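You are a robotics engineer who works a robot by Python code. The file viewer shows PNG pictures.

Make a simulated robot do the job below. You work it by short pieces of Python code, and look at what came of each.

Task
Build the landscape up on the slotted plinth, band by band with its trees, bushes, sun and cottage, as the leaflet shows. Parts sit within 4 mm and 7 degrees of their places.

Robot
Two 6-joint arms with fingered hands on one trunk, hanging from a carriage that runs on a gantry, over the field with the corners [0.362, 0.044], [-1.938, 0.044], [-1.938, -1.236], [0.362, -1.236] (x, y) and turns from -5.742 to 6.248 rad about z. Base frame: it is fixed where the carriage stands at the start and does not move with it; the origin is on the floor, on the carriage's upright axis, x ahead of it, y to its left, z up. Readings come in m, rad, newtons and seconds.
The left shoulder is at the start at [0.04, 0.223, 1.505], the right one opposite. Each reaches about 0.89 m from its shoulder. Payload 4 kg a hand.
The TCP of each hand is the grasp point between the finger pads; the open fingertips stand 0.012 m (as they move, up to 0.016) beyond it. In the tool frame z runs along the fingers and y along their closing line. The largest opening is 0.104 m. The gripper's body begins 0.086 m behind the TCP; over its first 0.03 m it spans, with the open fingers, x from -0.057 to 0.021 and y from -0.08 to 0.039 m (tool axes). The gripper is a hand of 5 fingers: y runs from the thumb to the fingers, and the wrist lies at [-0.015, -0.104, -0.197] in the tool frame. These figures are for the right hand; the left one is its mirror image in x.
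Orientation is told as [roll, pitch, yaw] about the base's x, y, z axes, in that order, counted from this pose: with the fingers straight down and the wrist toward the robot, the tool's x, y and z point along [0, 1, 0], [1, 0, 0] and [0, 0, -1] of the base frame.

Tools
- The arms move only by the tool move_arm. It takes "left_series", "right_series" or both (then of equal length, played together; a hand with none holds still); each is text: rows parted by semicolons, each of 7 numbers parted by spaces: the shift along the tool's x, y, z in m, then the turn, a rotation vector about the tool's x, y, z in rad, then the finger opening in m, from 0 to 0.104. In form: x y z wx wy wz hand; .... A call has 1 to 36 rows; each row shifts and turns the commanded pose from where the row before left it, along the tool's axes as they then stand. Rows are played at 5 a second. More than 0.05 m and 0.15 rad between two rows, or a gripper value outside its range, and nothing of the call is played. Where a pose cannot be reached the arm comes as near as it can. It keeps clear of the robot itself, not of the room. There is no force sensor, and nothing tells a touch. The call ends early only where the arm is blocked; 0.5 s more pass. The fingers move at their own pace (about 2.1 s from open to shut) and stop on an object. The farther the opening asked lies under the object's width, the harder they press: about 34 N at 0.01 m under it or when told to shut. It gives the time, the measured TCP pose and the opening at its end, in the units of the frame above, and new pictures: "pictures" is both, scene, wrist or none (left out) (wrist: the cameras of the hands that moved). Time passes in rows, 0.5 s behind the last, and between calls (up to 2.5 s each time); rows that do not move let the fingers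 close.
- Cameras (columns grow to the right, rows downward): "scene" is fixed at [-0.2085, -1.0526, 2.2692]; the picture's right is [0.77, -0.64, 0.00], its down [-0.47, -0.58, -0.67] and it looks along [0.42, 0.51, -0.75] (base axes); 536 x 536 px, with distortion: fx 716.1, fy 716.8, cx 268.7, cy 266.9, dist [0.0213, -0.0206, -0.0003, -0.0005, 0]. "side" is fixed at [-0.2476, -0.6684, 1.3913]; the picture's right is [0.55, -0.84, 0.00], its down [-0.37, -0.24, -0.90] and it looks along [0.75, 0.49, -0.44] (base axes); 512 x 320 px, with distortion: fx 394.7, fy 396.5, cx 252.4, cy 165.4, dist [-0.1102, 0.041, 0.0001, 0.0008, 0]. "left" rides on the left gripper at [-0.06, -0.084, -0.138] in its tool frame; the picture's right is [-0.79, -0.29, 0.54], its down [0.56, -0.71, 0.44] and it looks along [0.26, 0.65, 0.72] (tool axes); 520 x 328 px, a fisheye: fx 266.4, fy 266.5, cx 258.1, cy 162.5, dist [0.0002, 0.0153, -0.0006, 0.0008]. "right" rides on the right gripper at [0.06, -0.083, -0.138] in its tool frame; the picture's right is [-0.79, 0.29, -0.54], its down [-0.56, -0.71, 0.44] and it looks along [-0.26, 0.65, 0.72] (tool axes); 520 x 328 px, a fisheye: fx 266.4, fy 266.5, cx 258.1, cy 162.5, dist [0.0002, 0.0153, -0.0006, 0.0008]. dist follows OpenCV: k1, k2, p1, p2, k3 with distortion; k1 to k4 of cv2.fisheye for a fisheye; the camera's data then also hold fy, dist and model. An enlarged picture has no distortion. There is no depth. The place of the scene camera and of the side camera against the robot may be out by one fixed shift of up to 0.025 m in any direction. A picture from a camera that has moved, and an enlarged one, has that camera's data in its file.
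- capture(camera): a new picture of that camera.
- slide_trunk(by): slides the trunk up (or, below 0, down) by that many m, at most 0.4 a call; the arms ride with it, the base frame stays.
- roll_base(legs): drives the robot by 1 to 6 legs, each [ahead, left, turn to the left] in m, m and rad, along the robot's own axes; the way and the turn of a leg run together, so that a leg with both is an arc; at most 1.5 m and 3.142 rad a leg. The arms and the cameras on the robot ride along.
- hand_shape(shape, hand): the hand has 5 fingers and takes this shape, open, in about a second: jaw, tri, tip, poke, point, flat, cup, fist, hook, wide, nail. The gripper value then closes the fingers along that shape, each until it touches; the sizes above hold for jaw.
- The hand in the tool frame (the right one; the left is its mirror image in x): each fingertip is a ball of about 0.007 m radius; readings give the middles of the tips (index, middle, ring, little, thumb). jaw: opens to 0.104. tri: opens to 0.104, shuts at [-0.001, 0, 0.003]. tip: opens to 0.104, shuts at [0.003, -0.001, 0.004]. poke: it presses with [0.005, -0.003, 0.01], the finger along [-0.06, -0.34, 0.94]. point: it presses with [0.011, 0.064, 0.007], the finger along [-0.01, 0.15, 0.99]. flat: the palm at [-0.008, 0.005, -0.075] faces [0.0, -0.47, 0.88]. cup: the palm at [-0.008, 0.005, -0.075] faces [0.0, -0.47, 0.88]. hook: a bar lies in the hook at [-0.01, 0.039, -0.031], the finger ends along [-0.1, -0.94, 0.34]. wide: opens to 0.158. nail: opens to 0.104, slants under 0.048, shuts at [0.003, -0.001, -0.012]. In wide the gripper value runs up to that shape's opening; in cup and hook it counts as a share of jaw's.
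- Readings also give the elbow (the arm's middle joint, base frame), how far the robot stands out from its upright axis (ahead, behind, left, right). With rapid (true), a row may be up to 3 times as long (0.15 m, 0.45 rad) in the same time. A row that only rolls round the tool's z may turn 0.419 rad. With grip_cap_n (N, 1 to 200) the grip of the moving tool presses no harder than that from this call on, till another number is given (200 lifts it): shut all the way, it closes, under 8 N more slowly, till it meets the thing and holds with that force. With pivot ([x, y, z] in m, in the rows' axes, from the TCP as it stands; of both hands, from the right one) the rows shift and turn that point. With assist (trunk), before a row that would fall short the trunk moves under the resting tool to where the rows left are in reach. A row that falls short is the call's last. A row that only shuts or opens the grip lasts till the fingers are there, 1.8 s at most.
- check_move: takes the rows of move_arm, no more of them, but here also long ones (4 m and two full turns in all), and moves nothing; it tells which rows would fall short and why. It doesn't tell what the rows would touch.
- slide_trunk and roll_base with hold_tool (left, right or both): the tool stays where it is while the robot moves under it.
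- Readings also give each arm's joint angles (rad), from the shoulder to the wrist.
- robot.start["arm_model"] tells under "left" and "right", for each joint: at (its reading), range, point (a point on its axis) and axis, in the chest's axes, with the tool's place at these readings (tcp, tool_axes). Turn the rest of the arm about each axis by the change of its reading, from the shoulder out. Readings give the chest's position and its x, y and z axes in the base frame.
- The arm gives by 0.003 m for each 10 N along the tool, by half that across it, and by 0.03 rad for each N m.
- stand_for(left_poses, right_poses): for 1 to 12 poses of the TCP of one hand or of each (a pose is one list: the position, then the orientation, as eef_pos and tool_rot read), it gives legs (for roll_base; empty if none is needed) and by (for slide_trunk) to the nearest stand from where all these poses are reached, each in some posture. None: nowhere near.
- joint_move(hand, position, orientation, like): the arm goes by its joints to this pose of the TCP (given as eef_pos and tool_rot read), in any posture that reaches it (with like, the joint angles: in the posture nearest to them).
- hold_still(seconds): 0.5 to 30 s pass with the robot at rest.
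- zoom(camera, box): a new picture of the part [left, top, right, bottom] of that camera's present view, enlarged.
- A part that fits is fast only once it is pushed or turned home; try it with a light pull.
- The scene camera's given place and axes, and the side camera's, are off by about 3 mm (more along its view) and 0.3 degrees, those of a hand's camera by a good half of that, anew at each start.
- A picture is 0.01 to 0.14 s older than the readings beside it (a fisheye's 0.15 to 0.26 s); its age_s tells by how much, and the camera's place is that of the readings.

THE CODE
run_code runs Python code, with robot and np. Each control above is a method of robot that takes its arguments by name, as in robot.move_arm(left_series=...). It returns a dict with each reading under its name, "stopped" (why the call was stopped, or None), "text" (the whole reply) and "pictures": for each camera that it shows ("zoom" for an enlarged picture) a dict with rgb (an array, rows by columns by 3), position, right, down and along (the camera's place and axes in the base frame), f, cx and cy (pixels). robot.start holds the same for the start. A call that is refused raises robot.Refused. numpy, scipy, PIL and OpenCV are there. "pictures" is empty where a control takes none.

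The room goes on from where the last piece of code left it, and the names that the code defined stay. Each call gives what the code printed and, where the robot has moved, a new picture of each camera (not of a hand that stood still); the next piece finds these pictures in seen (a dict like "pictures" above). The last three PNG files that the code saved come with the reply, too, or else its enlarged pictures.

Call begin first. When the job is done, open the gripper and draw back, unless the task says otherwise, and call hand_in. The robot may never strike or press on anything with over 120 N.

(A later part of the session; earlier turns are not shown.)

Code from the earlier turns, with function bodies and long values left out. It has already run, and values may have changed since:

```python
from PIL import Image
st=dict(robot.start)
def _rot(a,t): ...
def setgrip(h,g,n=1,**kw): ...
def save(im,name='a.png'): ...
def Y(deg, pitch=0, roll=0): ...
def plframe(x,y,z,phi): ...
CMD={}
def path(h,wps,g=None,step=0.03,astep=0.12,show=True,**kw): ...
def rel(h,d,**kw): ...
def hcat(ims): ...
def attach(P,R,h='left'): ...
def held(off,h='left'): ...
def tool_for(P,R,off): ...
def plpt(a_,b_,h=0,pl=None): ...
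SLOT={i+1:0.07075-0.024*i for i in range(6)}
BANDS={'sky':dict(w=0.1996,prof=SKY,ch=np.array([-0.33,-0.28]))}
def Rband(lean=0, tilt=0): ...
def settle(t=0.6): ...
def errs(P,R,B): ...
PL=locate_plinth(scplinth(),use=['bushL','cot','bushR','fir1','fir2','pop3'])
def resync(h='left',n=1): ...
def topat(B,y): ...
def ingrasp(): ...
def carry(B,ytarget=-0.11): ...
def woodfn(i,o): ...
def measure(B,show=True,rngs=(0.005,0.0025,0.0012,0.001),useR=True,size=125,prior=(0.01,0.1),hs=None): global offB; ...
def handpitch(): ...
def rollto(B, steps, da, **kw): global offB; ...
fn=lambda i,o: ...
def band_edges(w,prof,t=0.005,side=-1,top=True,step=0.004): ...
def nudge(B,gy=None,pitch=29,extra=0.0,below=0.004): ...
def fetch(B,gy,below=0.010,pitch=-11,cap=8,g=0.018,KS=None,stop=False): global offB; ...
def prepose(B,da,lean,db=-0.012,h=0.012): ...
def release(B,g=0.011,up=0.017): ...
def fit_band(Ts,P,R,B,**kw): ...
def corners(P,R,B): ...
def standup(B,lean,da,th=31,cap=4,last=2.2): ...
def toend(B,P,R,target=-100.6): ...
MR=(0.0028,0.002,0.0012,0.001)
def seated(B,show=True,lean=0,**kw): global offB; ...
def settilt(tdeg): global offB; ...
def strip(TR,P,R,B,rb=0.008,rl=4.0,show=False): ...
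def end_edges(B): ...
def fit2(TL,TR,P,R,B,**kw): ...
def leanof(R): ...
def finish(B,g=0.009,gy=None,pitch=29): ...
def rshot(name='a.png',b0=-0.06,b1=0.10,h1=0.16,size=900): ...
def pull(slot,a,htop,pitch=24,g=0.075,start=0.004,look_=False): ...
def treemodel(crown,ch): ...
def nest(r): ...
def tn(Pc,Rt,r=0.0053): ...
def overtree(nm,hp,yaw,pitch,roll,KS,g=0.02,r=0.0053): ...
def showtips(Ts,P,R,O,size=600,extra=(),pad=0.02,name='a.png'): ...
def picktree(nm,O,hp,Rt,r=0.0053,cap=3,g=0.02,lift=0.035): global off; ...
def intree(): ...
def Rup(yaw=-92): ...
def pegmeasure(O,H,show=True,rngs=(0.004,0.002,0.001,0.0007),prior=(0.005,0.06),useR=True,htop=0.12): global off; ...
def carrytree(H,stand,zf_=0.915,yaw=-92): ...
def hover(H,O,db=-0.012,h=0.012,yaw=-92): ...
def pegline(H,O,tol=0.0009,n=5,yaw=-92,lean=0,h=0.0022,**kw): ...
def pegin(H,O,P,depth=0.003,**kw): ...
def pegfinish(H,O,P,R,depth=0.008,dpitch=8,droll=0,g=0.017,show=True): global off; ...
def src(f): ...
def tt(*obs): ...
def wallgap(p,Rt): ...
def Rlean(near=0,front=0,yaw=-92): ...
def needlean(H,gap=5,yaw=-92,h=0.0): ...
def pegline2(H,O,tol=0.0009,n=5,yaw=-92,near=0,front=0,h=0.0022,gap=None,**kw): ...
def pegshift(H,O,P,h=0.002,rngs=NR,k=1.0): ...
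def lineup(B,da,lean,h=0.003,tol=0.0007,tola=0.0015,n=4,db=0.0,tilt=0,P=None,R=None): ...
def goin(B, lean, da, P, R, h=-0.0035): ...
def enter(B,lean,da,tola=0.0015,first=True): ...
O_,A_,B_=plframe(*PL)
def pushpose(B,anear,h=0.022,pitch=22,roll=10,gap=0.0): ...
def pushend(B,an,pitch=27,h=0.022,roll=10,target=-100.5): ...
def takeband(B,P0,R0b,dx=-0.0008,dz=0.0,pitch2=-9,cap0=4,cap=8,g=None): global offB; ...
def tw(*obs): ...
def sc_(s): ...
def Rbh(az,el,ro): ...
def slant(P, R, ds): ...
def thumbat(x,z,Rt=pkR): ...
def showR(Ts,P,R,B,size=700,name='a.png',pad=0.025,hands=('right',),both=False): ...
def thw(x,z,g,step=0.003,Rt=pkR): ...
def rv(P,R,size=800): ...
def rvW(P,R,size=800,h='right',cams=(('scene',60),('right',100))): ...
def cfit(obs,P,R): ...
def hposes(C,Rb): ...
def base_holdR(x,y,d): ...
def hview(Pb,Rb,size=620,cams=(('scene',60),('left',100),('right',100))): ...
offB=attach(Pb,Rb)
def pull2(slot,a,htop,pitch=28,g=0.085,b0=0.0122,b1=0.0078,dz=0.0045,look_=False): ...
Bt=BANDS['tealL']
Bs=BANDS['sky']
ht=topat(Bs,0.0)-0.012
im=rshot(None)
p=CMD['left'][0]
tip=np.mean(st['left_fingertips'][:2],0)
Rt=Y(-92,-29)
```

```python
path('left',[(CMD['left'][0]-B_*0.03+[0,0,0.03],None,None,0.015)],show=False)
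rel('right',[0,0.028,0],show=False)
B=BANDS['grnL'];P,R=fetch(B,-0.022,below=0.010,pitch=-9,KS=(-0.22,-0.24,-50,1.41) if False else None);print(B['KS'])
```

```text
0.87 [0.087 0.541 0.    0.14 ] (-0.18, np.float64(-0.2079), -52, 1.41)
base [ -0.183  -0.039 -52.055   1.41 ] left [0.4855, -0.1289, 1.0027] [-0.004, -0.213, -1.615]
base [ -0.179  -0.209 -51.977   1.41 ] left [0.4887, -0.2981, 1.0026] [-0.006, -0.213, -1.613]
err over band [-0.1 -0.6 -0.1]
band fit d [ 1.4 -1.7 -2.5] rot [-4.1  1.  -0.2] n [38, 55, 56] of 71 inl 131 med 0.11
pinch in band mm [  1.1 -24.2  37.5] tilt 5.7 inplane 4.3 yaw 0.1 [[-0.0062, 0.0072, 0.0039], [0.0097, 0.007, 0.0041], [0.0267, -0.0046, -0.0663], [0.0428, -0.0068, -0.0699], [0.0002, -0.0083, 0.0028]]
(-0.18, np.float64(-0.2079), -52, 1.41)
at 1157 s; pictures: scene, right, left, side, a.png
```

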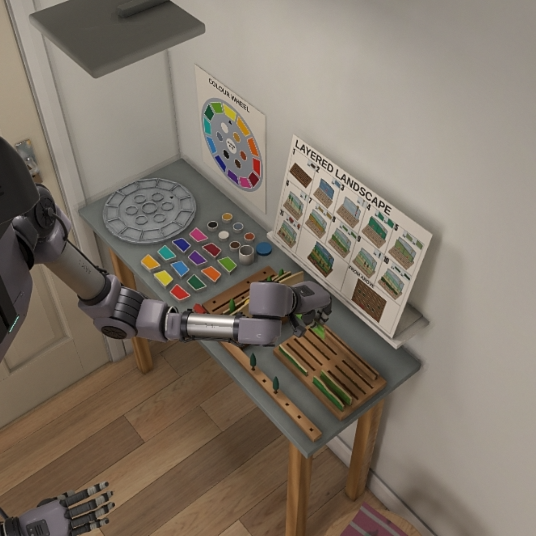

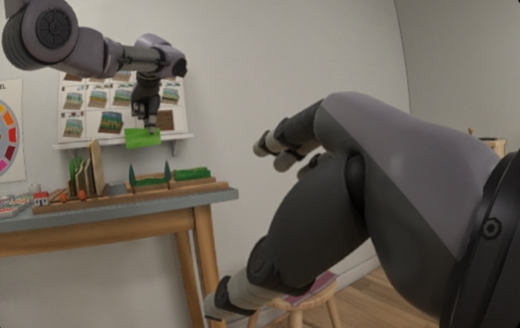

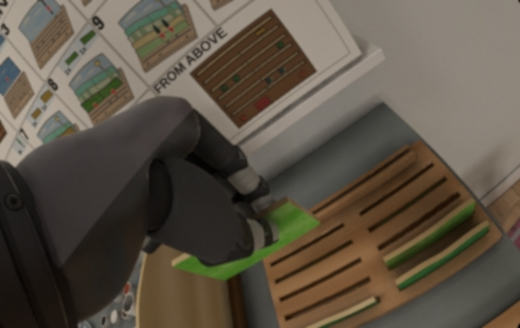

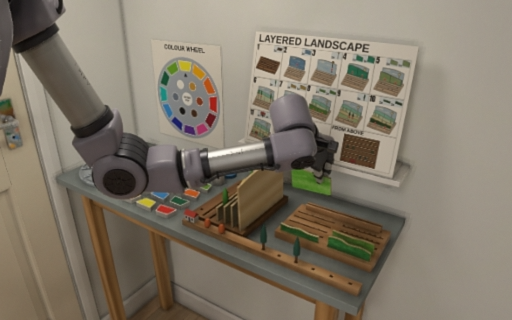

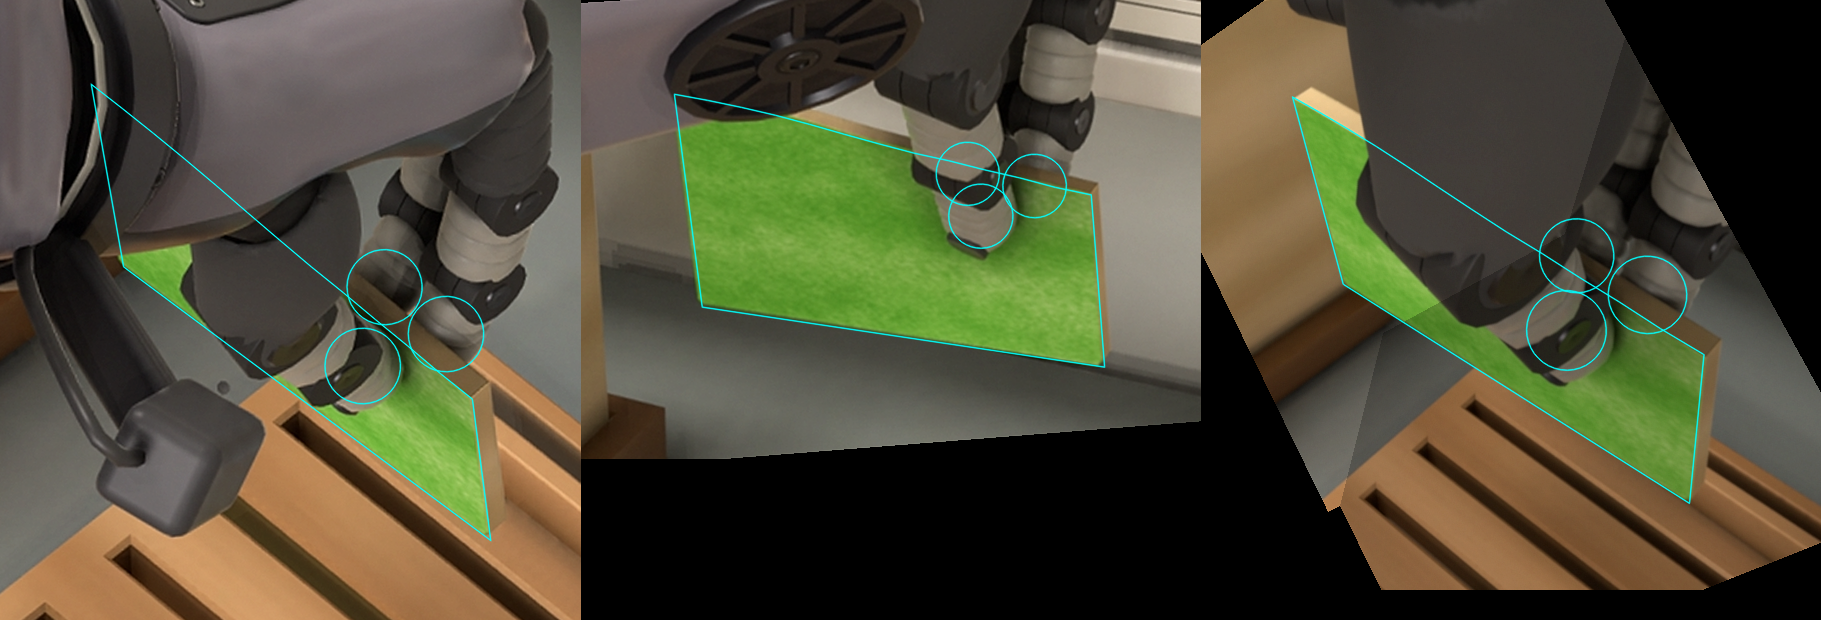

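```python
carry(B);P,R=prepose(B,0.014,10,h=0.014)
```

```text
left at [ 0.4671 -0.3307  1.0123] meas-cmd [-0.9 -1.1  0.8] [-0.37  0.07  0.2 ] open 0.0
base [ -0.181   0.011 -52.071   1.41 ] left [0.4662, -0.1101, 1.011] [-0.006, -0.176, -1.61]
base [ -0.028  -0.042 -37.965   1.41 ] left [0.4672, -0.1131, 0.972] [-0.006, -0.175, -1.606]
fit2 d [-0.7  1.4 -1.9] rot [0.1 0.5 1.9] n [56, 59] med 0.09 0.14 
  lower corners (a, b-slot, h) mm: far [-85.2 -12.5  12.1] near [14.3 -9.2 13. ] lean 11.5 tilt -0.5
   pinch in band mm [  0.4 -23.5  39.1] tilt 4.2 inplane 4.4 yaw 2.2 hand pitch 15.6
at 1174 s; pictures: scene, right, left, side, a.png
```

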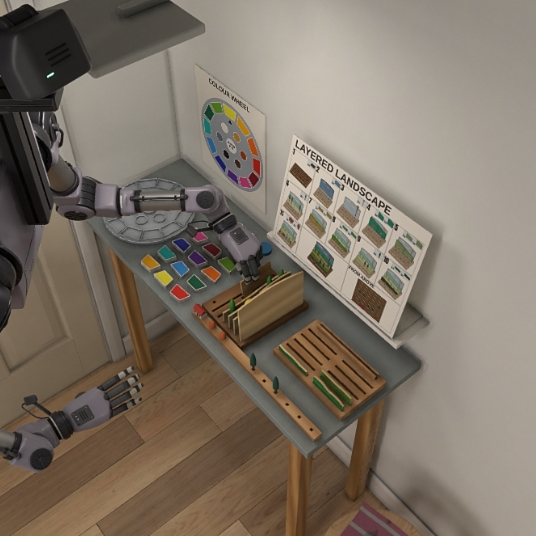

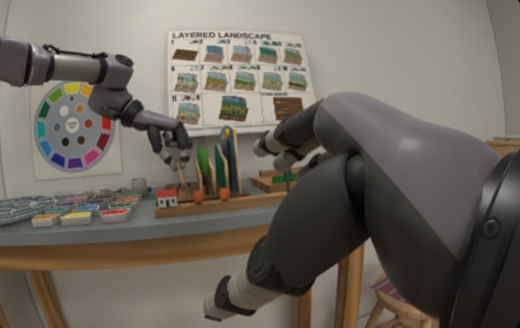

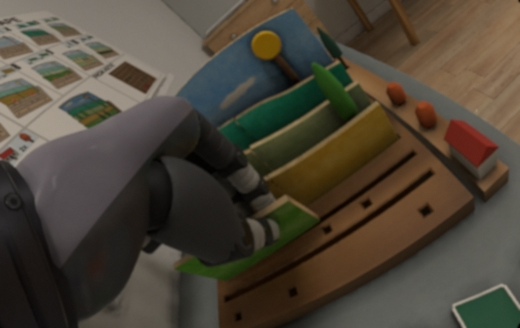

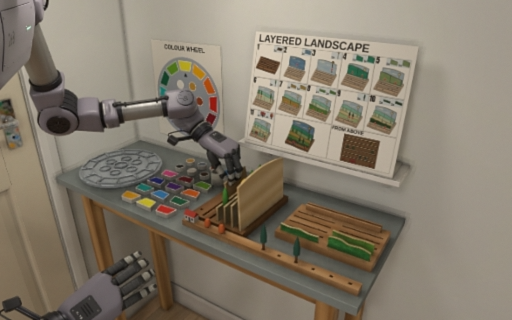

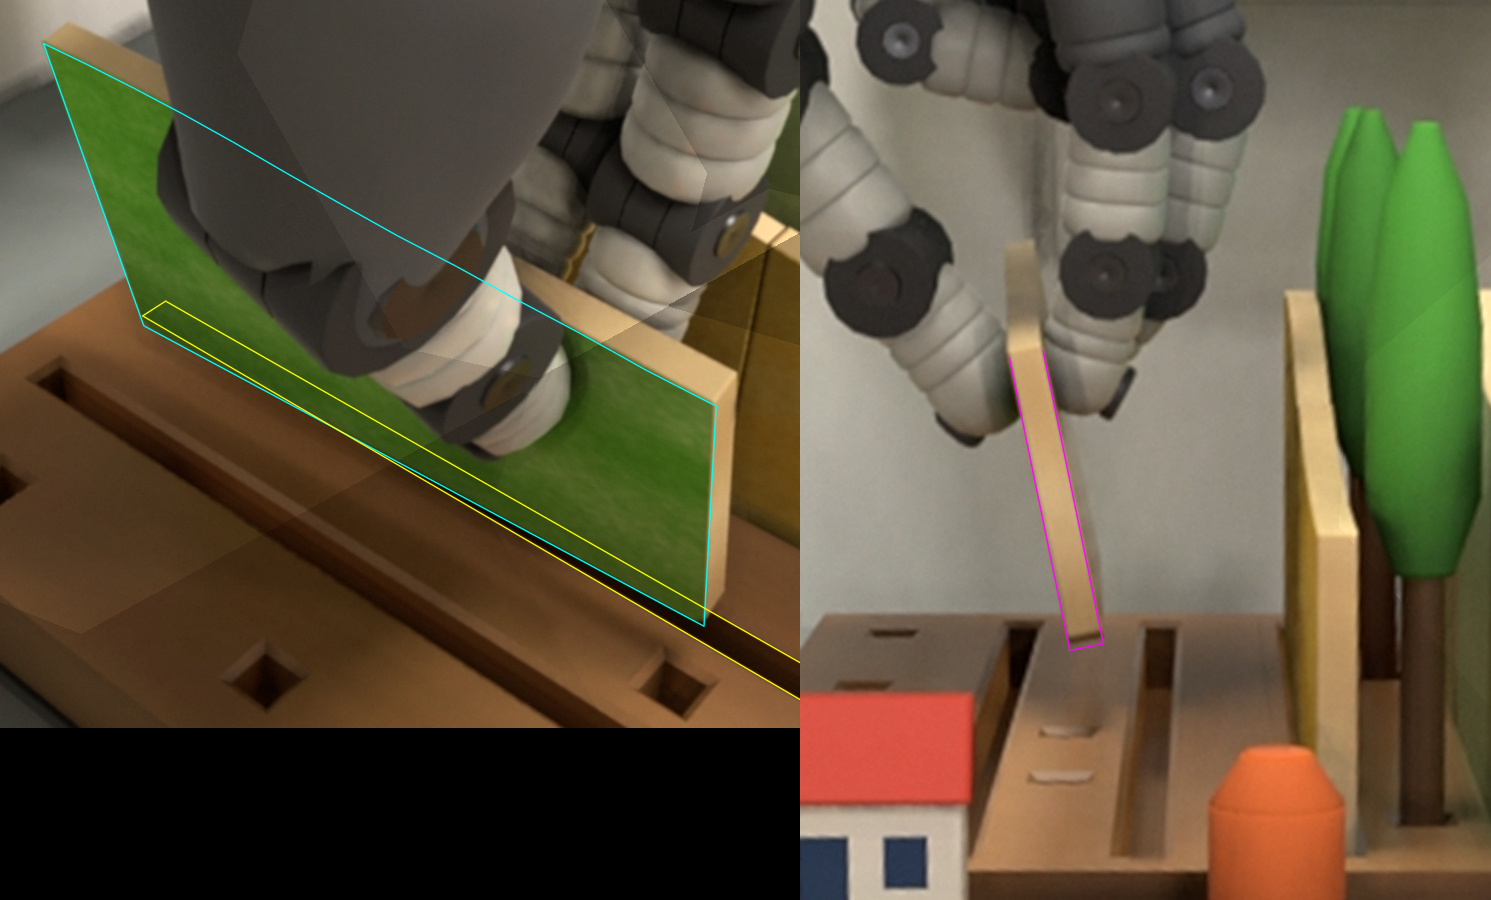

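```python
P,R=enter(B,11,0.014,tola=0.003)
```

```text
fit2 d [-0.8 -1.2 -0.8] rot [ 0.3  1.5 -1.9] n [56, 57] med 0.08 0.17 
  lower corners (a, b-slot, h) mm: far [-83.2   2.1   1.7] near [16.2 -1.2  4.3] lean 10.7 tilt -1.5
   pinch in band mm [  0.6 -24.1  39.4] tilt 4.4 inplane 6.2 yaw 0.6 hand pitch 15.2
fit2 d [-0.2 -0.2  0. ] rot [ 0.2  0.  -0.4] n [56, 59] med 0.06 0.15 
  lower corners (a, b-slot, h) mm: far [-85.7   1.    3.1] near [13.8  0.3  3.2] lean 11.2 tilt -0.0
   pinch in band mm [  0.3 -24.   39.3] tilt 4.2 inplane 6.3 yaw 0.2 hand pitch 15.6
fit2 d [ 1.   0.8 -1.1] rot [ 0.3 -0.8  0.9] n [56, 53] med 0.15 0.23 
  lower corners (a, b-slot, h) mm: far [-86.9  -0.7   2.8] near [12.6  0.6  1.4] lean 10.9 tilt 0.8
   pinch in band mm [ -0.1 -24.2  40.6] tilt 4.5 inplane 5.3 yaw 0.9 hand pitch 15.3
fit2 d [0.2 2.  1. ] rot [ 1.  -0.   1.6] n [57, 63] med 0.06 0.15 
  lower corners (a, b-slot, h) mm: far [-86.   -2.4   4.6] near [13.4  0.9  3.9] lean 11.9 tilt 0.4
   pinch in band mm [  0.5 -24.1  39.4] tilt 3.6 inplane 5.0 yaw 2.5 hand pitch 15.2
fit2 d [ 0.3  0.6 -0.7] rot [-0.  -0.4  0.6] n [57, 57] med 0.11 0.13 
  lower corners (a, b-slot, h) mm: far [-86.3  -0.3   2.8] near [13.2  0.7  2.1] lean 11.0 tilt 0.4
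   pinch in band mm [  0.2 -24.1  40.2] tilt 3.6 inplane 4.5 yaw 3.1 hand pitch 14.5
fit2 d [ 0.8 -0.5  1.1] rot [ 0.7 -1.1 -1. ] n [56, 60] med 0.1 0.18 
  lower corners (a, b-slot, h) mm: far [-86.7  -0.5   4.9] near [12.8 -1.7  2.7] lean 9.9 tilt 1.3
   pinch in band mm [  0.9 -24.2  39.6] tilt 4.7 inplane 3.7 yaw 1.8 hand pitch 14.6
Traceback (most recent call last):
  File "code280", line 1, in <module>
    P,R=enter(B,11,0.014,tola=0.003)
        ~~~~~^^^^^^^^^^^^^^^^^^^^^^^
  File "code234", line 18, in enter
    P,R=lineup(B,da,lean,tola=tola,n=5);e=errs(P,R,B);assert max(abs(e[1]),abs(e[2]))<0.001 and abs(e[0]-da)<tola*1.4,'not lined up'
                                                             ^^^^^^^^^^^^^^^^^^^^^^^^^^^^^^^^^^^^^^^^^^^^^^^^^^^^^^^^
AssertionError: not lined up
at 1195 s; pictures: scene, left, side, a.png
```

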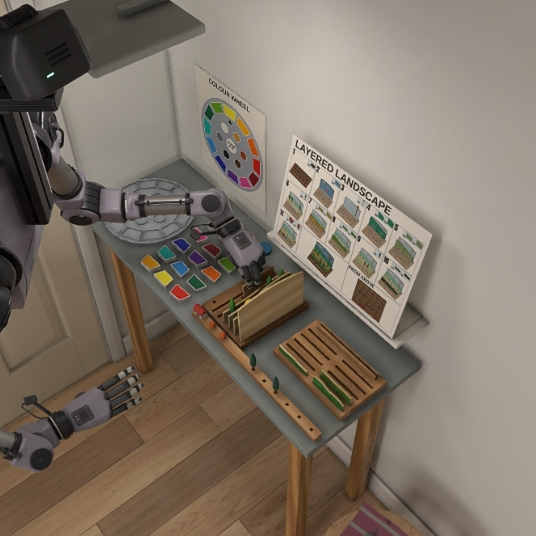

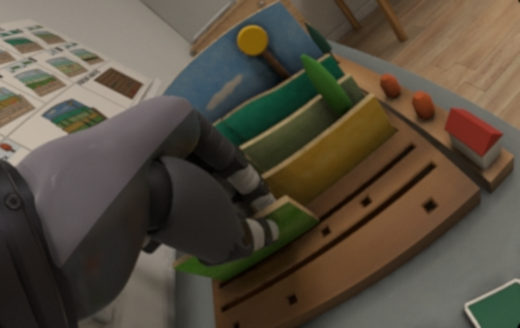

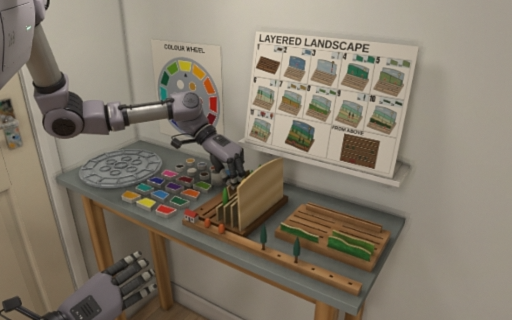

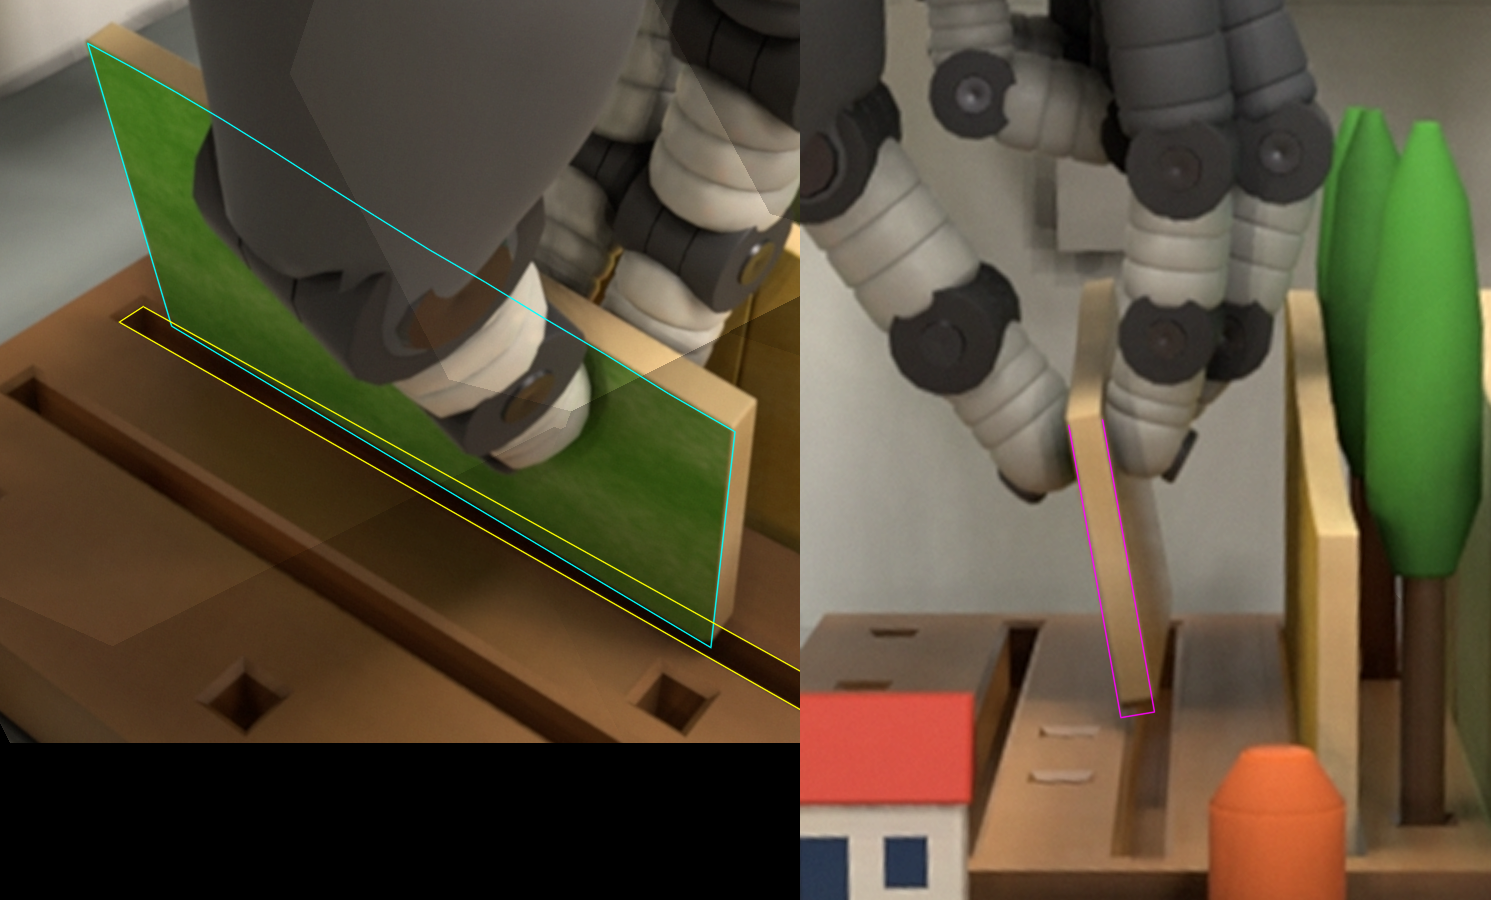

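```python
P,R=held(offB);e=errs(P,R,B);p,Rt=CMD['left'];d=-B_*(e[1]*0.35+e[2]*0.65)
Q=_rot(B_,np.radians(-0.9));P1=P+d+[0,0,PL[2]-0.003-P[2]];t=tool_for(P1,Q@R,offB)
path('left',[(p+d,None,None,0.002),(p+d-[0,0,0.0045],None,None,0.0015),(t[0],t[1],None,0.0015)],show=False);settle();P,R=measure(B,rngs=MR)
```

```text
fit2 d [-0.9  0.8  0.6] rot [-0.1  0.7  0.7] n [30, 65] med 0.07 0.12 
  lower corners (a, b-slot, h) mm: far [-85.8   0.2  -2.5] near [13.7  0.1 -2. ] lean 10.0 tilt -0.3
   pinch in band mm [  0.5 -23.6  38.6] tilt 4.6 inplane 4.2 yaw 2.6 hand pitch 14.6
at 1199 s; pictures: scene, left, side, a.png
```

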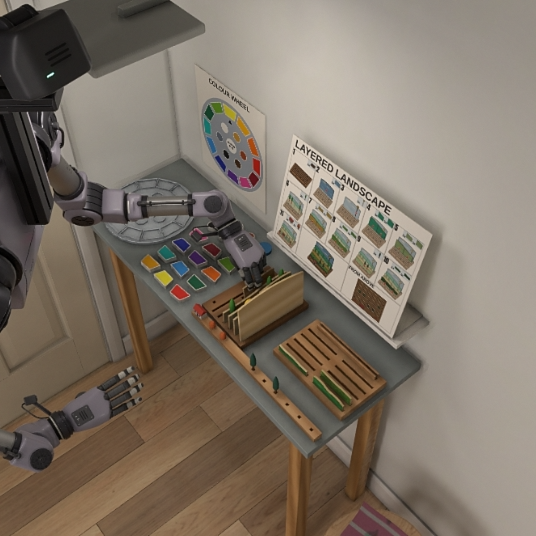

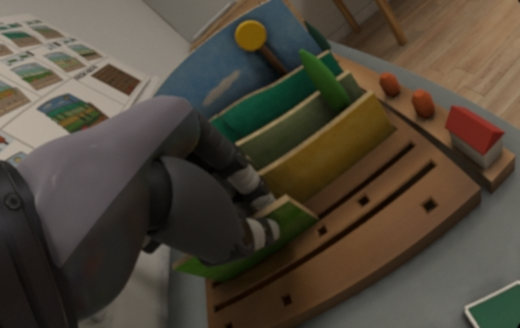

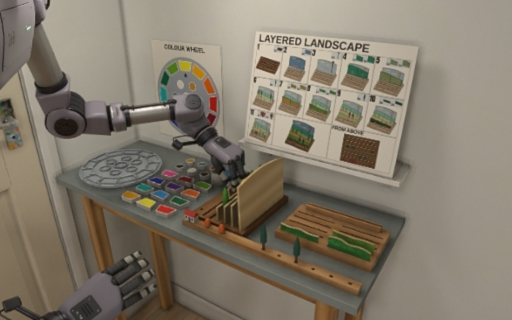

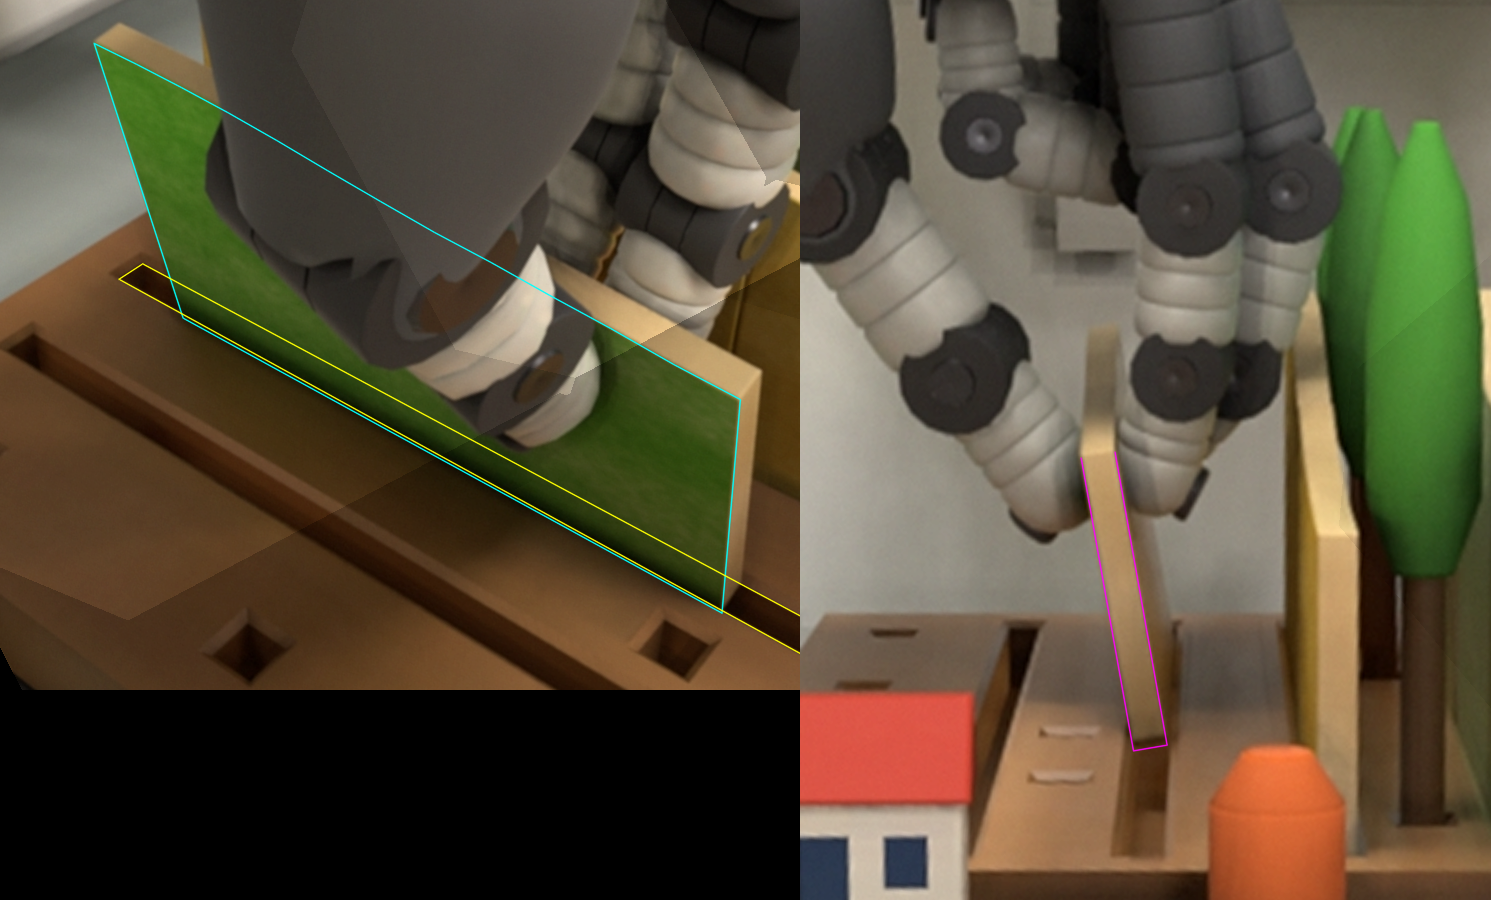

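```python
def halfup(B,lean,da,th=30,cap=4,last=(5.0,-0.0074)):
    t0=handpitch();rollto(B,[(lean-1.0,t0+(th-t0)*0.4,-0.0047),((lean-1+last[0])/2,t0+(th-t0)*0.75,-0.006),(last[0],th,last[1])],da,grip_cap_n=cap);P,R=measure(B,rngs=MR);Lc,Rc=corners(P,R,B)
    assert max(Lc[2],Rc[2])<-4.5,'too shallow';return P,R
P,R=halfup(B,10,0.014);im=Image.open('a.png').copy();im.save('b.png')
P,R=toend(B,P,R,target=-100.4)
```

```text
fit2 d [-0.2  0.2  0.3] rot [-0.   0.2  0.1] n [29, 42] med 0.03 0.08 
  lower corners (a, b-slot, h) mm: far [-85.7   0.4  -7.1] near [13.8  0.6 -6.8] lean 6.6 tilt -0.2
   pinch in band mm [  1.  -23.5  38.3] tilt 23.3 inplane 4.9 yaw 1.2 hand pitch 30.1
fit2 d [-2.1  1.4  0.7] rot [-0.1 -0.3  1.5] n [3, 55] med 0.09 0.16 
  lower corners (a, b-slot, h) mm: far [-98.6  -2.5  -6.2] near [ 0.9  0.2 -6.3] lean 5.9 tilt 0.1
   pinch in band mm [  1.5 -21.1  37.6] tilt 24.1 inplane 4.5 yaw 2.6 hand pitch 30.2
fit2 d [-1.6  0.3 -0.5] rot [ 0.3 -0.8  0.3] n [3, 57] med 0.18 0.16 
  lower corners (a, b-slot, h) mm: far [-99.2  -2.9  -6. ] near [ 0.2  0.4 -7.6] lean 6.0 tilt 0.9
   pinch in band mm [  1.7 -19.   38.4] tilt 24.0 inplane 3.7 yaw 2.8 hand pitch 30.2
fit2 d [-1.5 -0.2  0.3] rot [ 0.1 -0.4 -0.5] n [2, 57] med 0.02 0.13 
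  lower corners (a, b-slot, h) mm: far [-99.3  -2.   -5.4] near [ 0.1  0.5 -7.6] lean 6.2 tilt 1.3
   pinch in band mm [  1.6 -17.3  38.2] tilt 23.8 inplane 3.4 yaw 2.3 hand pitch 30.2
at 1216 s; pictures: scene, left, side, b.png, a.png
```

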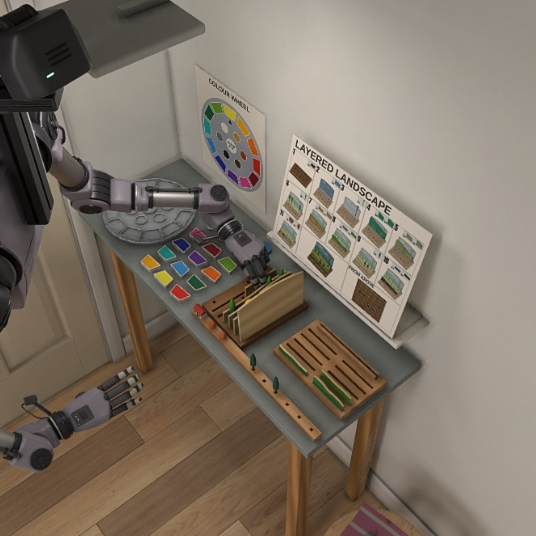

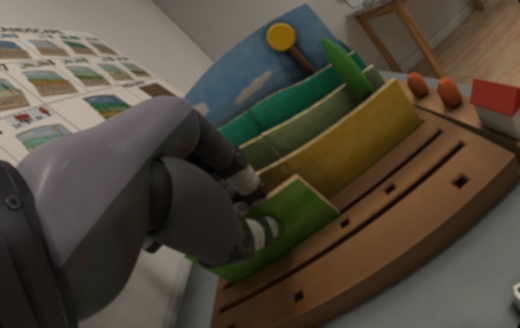

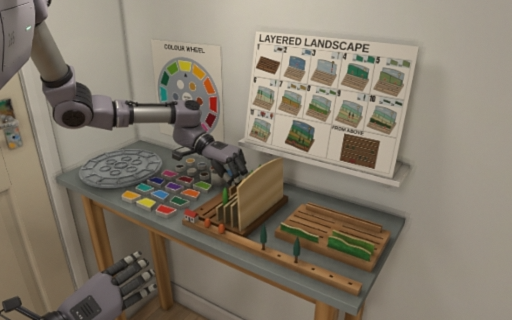

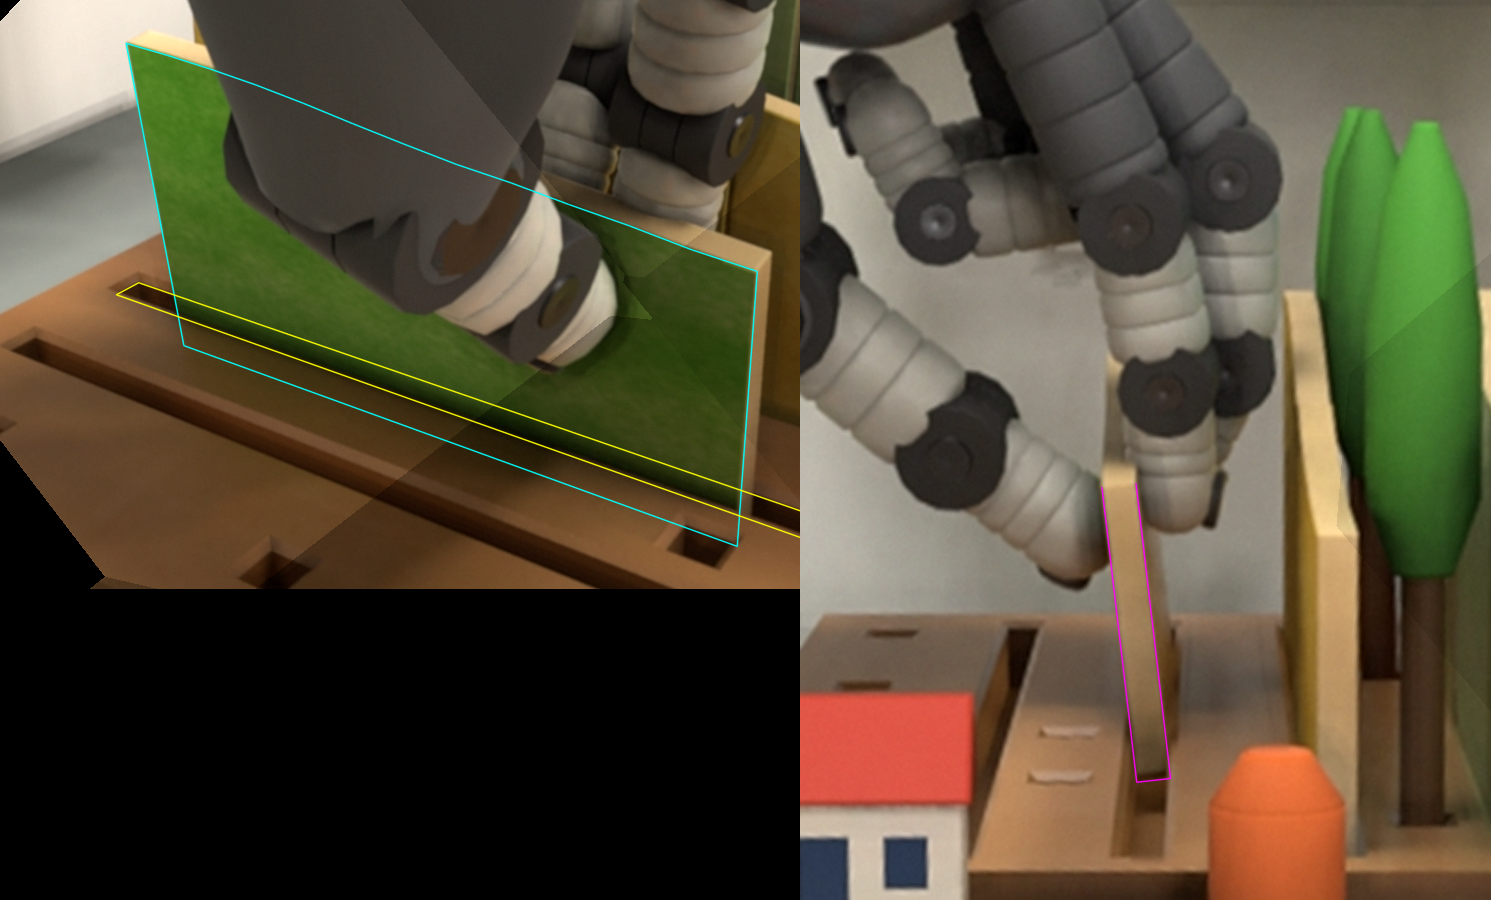

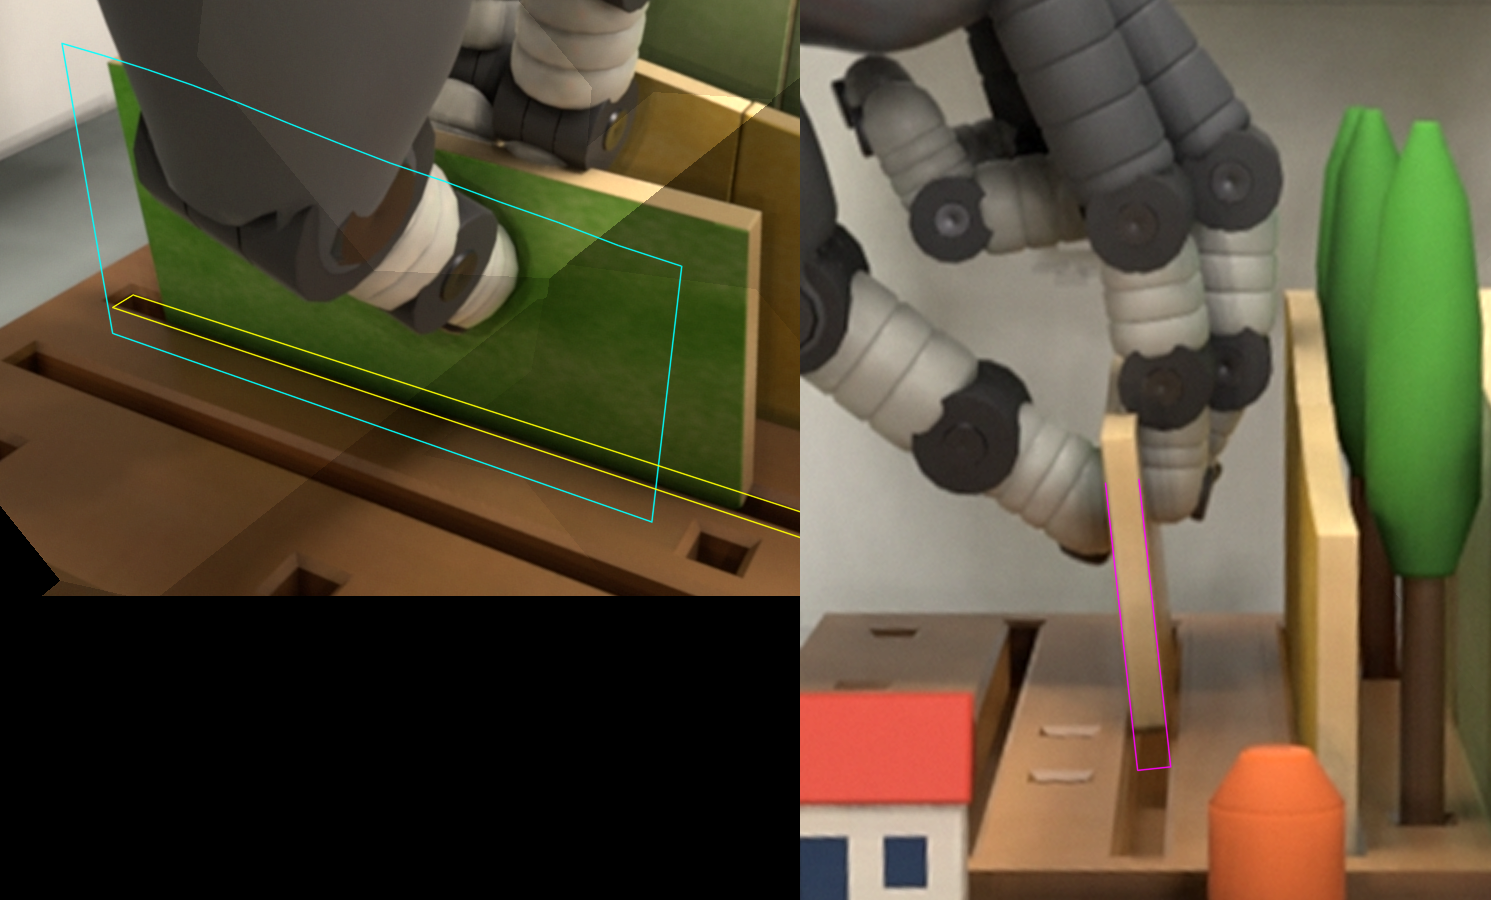

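```python
offB=attach(plpt(-0.036,SLOT[5]+0.0003,-0.0052),Rband(5.5,-6));P,R=measure(B,rngs=(0.005,0.003,0.002,0.0012,0.001));print(st['left_fingertips'])
```

```text
fit2 d [1.3 0.5 1. ] rot [ 0.2 -1.6  0.5] n [30, 47] med 0.05 0.08 
  lower corners (a, b-slot, h) mm: far [-86.8   0.1  -7.9] near [12.4 -0.  -0.4] lean 6.1 tilt -4.3
   pinch in band mm [ 0.8 -8.5 35. ] tilt 23.6 inplane 9.1 yaw 1.4 hand pitch 30.2
[[-0.0057, 0.0056, 0.0036], [0.0098, 0.0075, 0.0029], [0.0272, -0.0043, -0.0629], [0.0413, -0.0079, -0.0686], [-0.0001, -0.0069, 0.0014]]
at 1219 s; pictures: a.png
```

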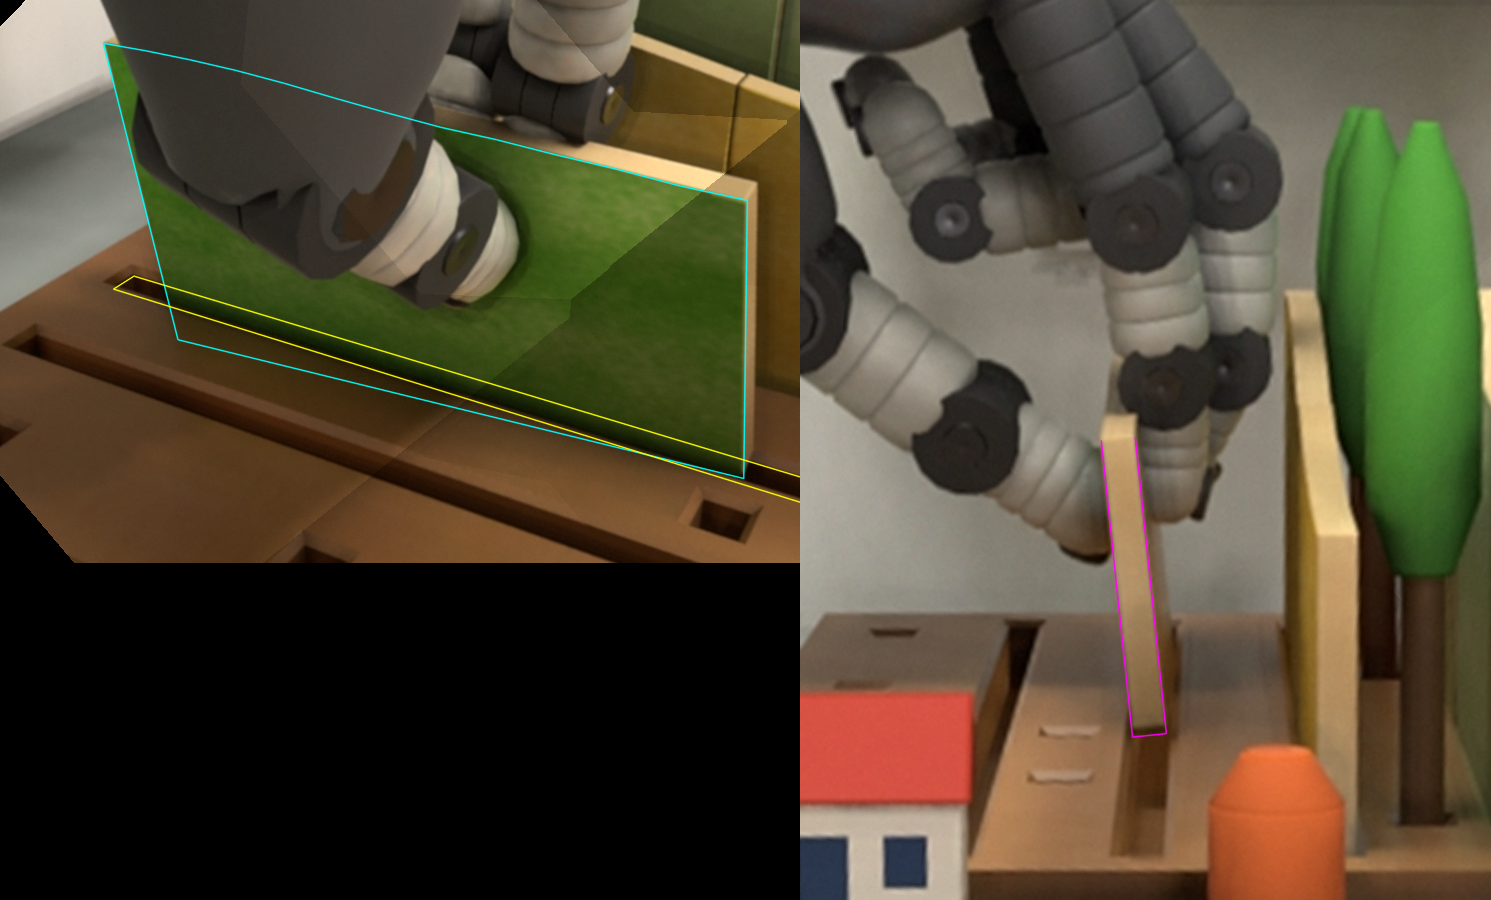

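```python
da=errs(P,R,B)[0]
rollto(B,[(5.0,32,-0.0062),(3.4,35,-0.009),(2.0,37,-0.0116)],da,grip_cap_n=3);P,R=measure(B,rngs=(0.004,0.003,0.002,0.0012,0.001))
```

```text
fit2 d [1.6 0.4 1.7] rot [-0.  -0.3  0.3] n [27, 40] med 0.04 0.09 
  lower corners (a, b-slot, h) mm: far [-88.6   0.   -9.6] near [ 10.9   0.6 -10.2] lean 4.0 tilt 0.3
   pinch in band mm [ 1.5 -9.9 33.5] tilt 33.0 inplane 8.9 yaw 0.2 hand pitch 37.0
at 1223 s; pictures: scene, left, side, a.png
```

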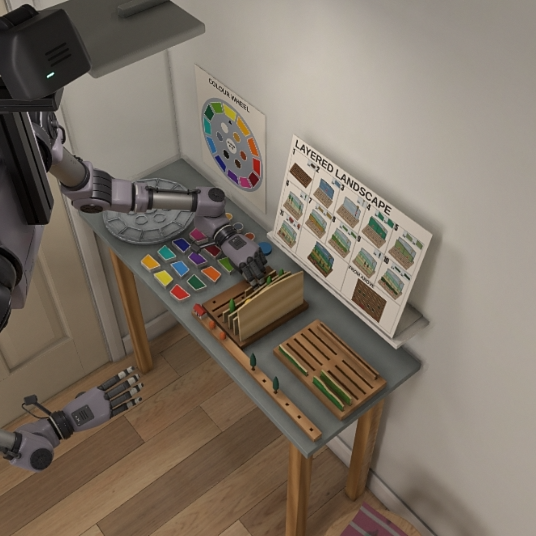

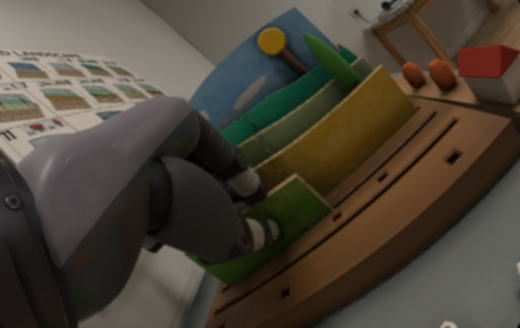

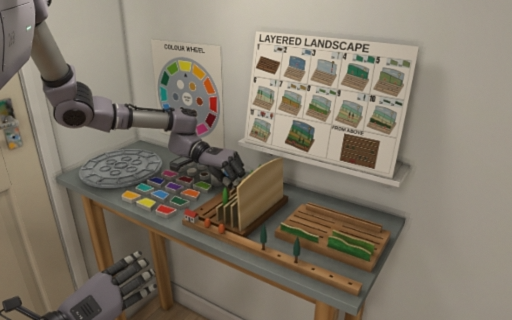

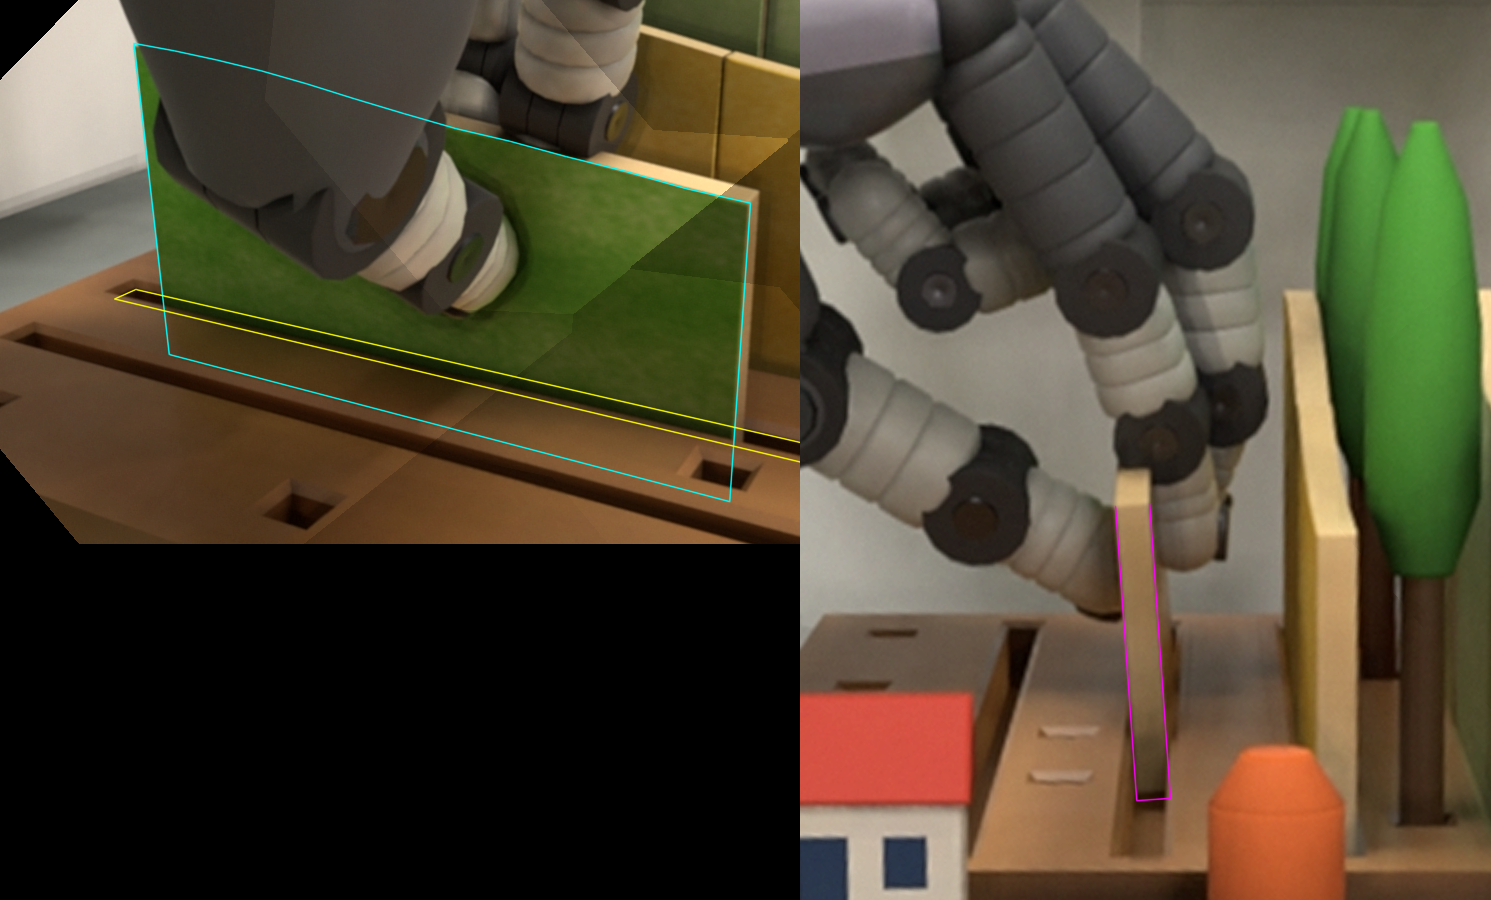

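```python
B['da']=errs(P,R,B)[0];release(B,g=0.007,up=0.02);P,R=seated(B,lean=1.0)
```

```text
fit2 d [-6.2  0.1  0. ] rot [ 0.7  0.  -0. ] n [41, 69] med 0.06 0.09 
  lower corners (a, b-slot, h) mm: far [-82.3   0.4 -12. ] near [ 17.2   0.4 -12. ] lean 0.3 tilt -0.0
   pinch in band mm [-30.6  -4.4  90.6] tilt 36.6 inplane 9.3 yaw -0.7 hand pitch 37.0
at 1231 s; pictures: scene, left, side, a.png
```

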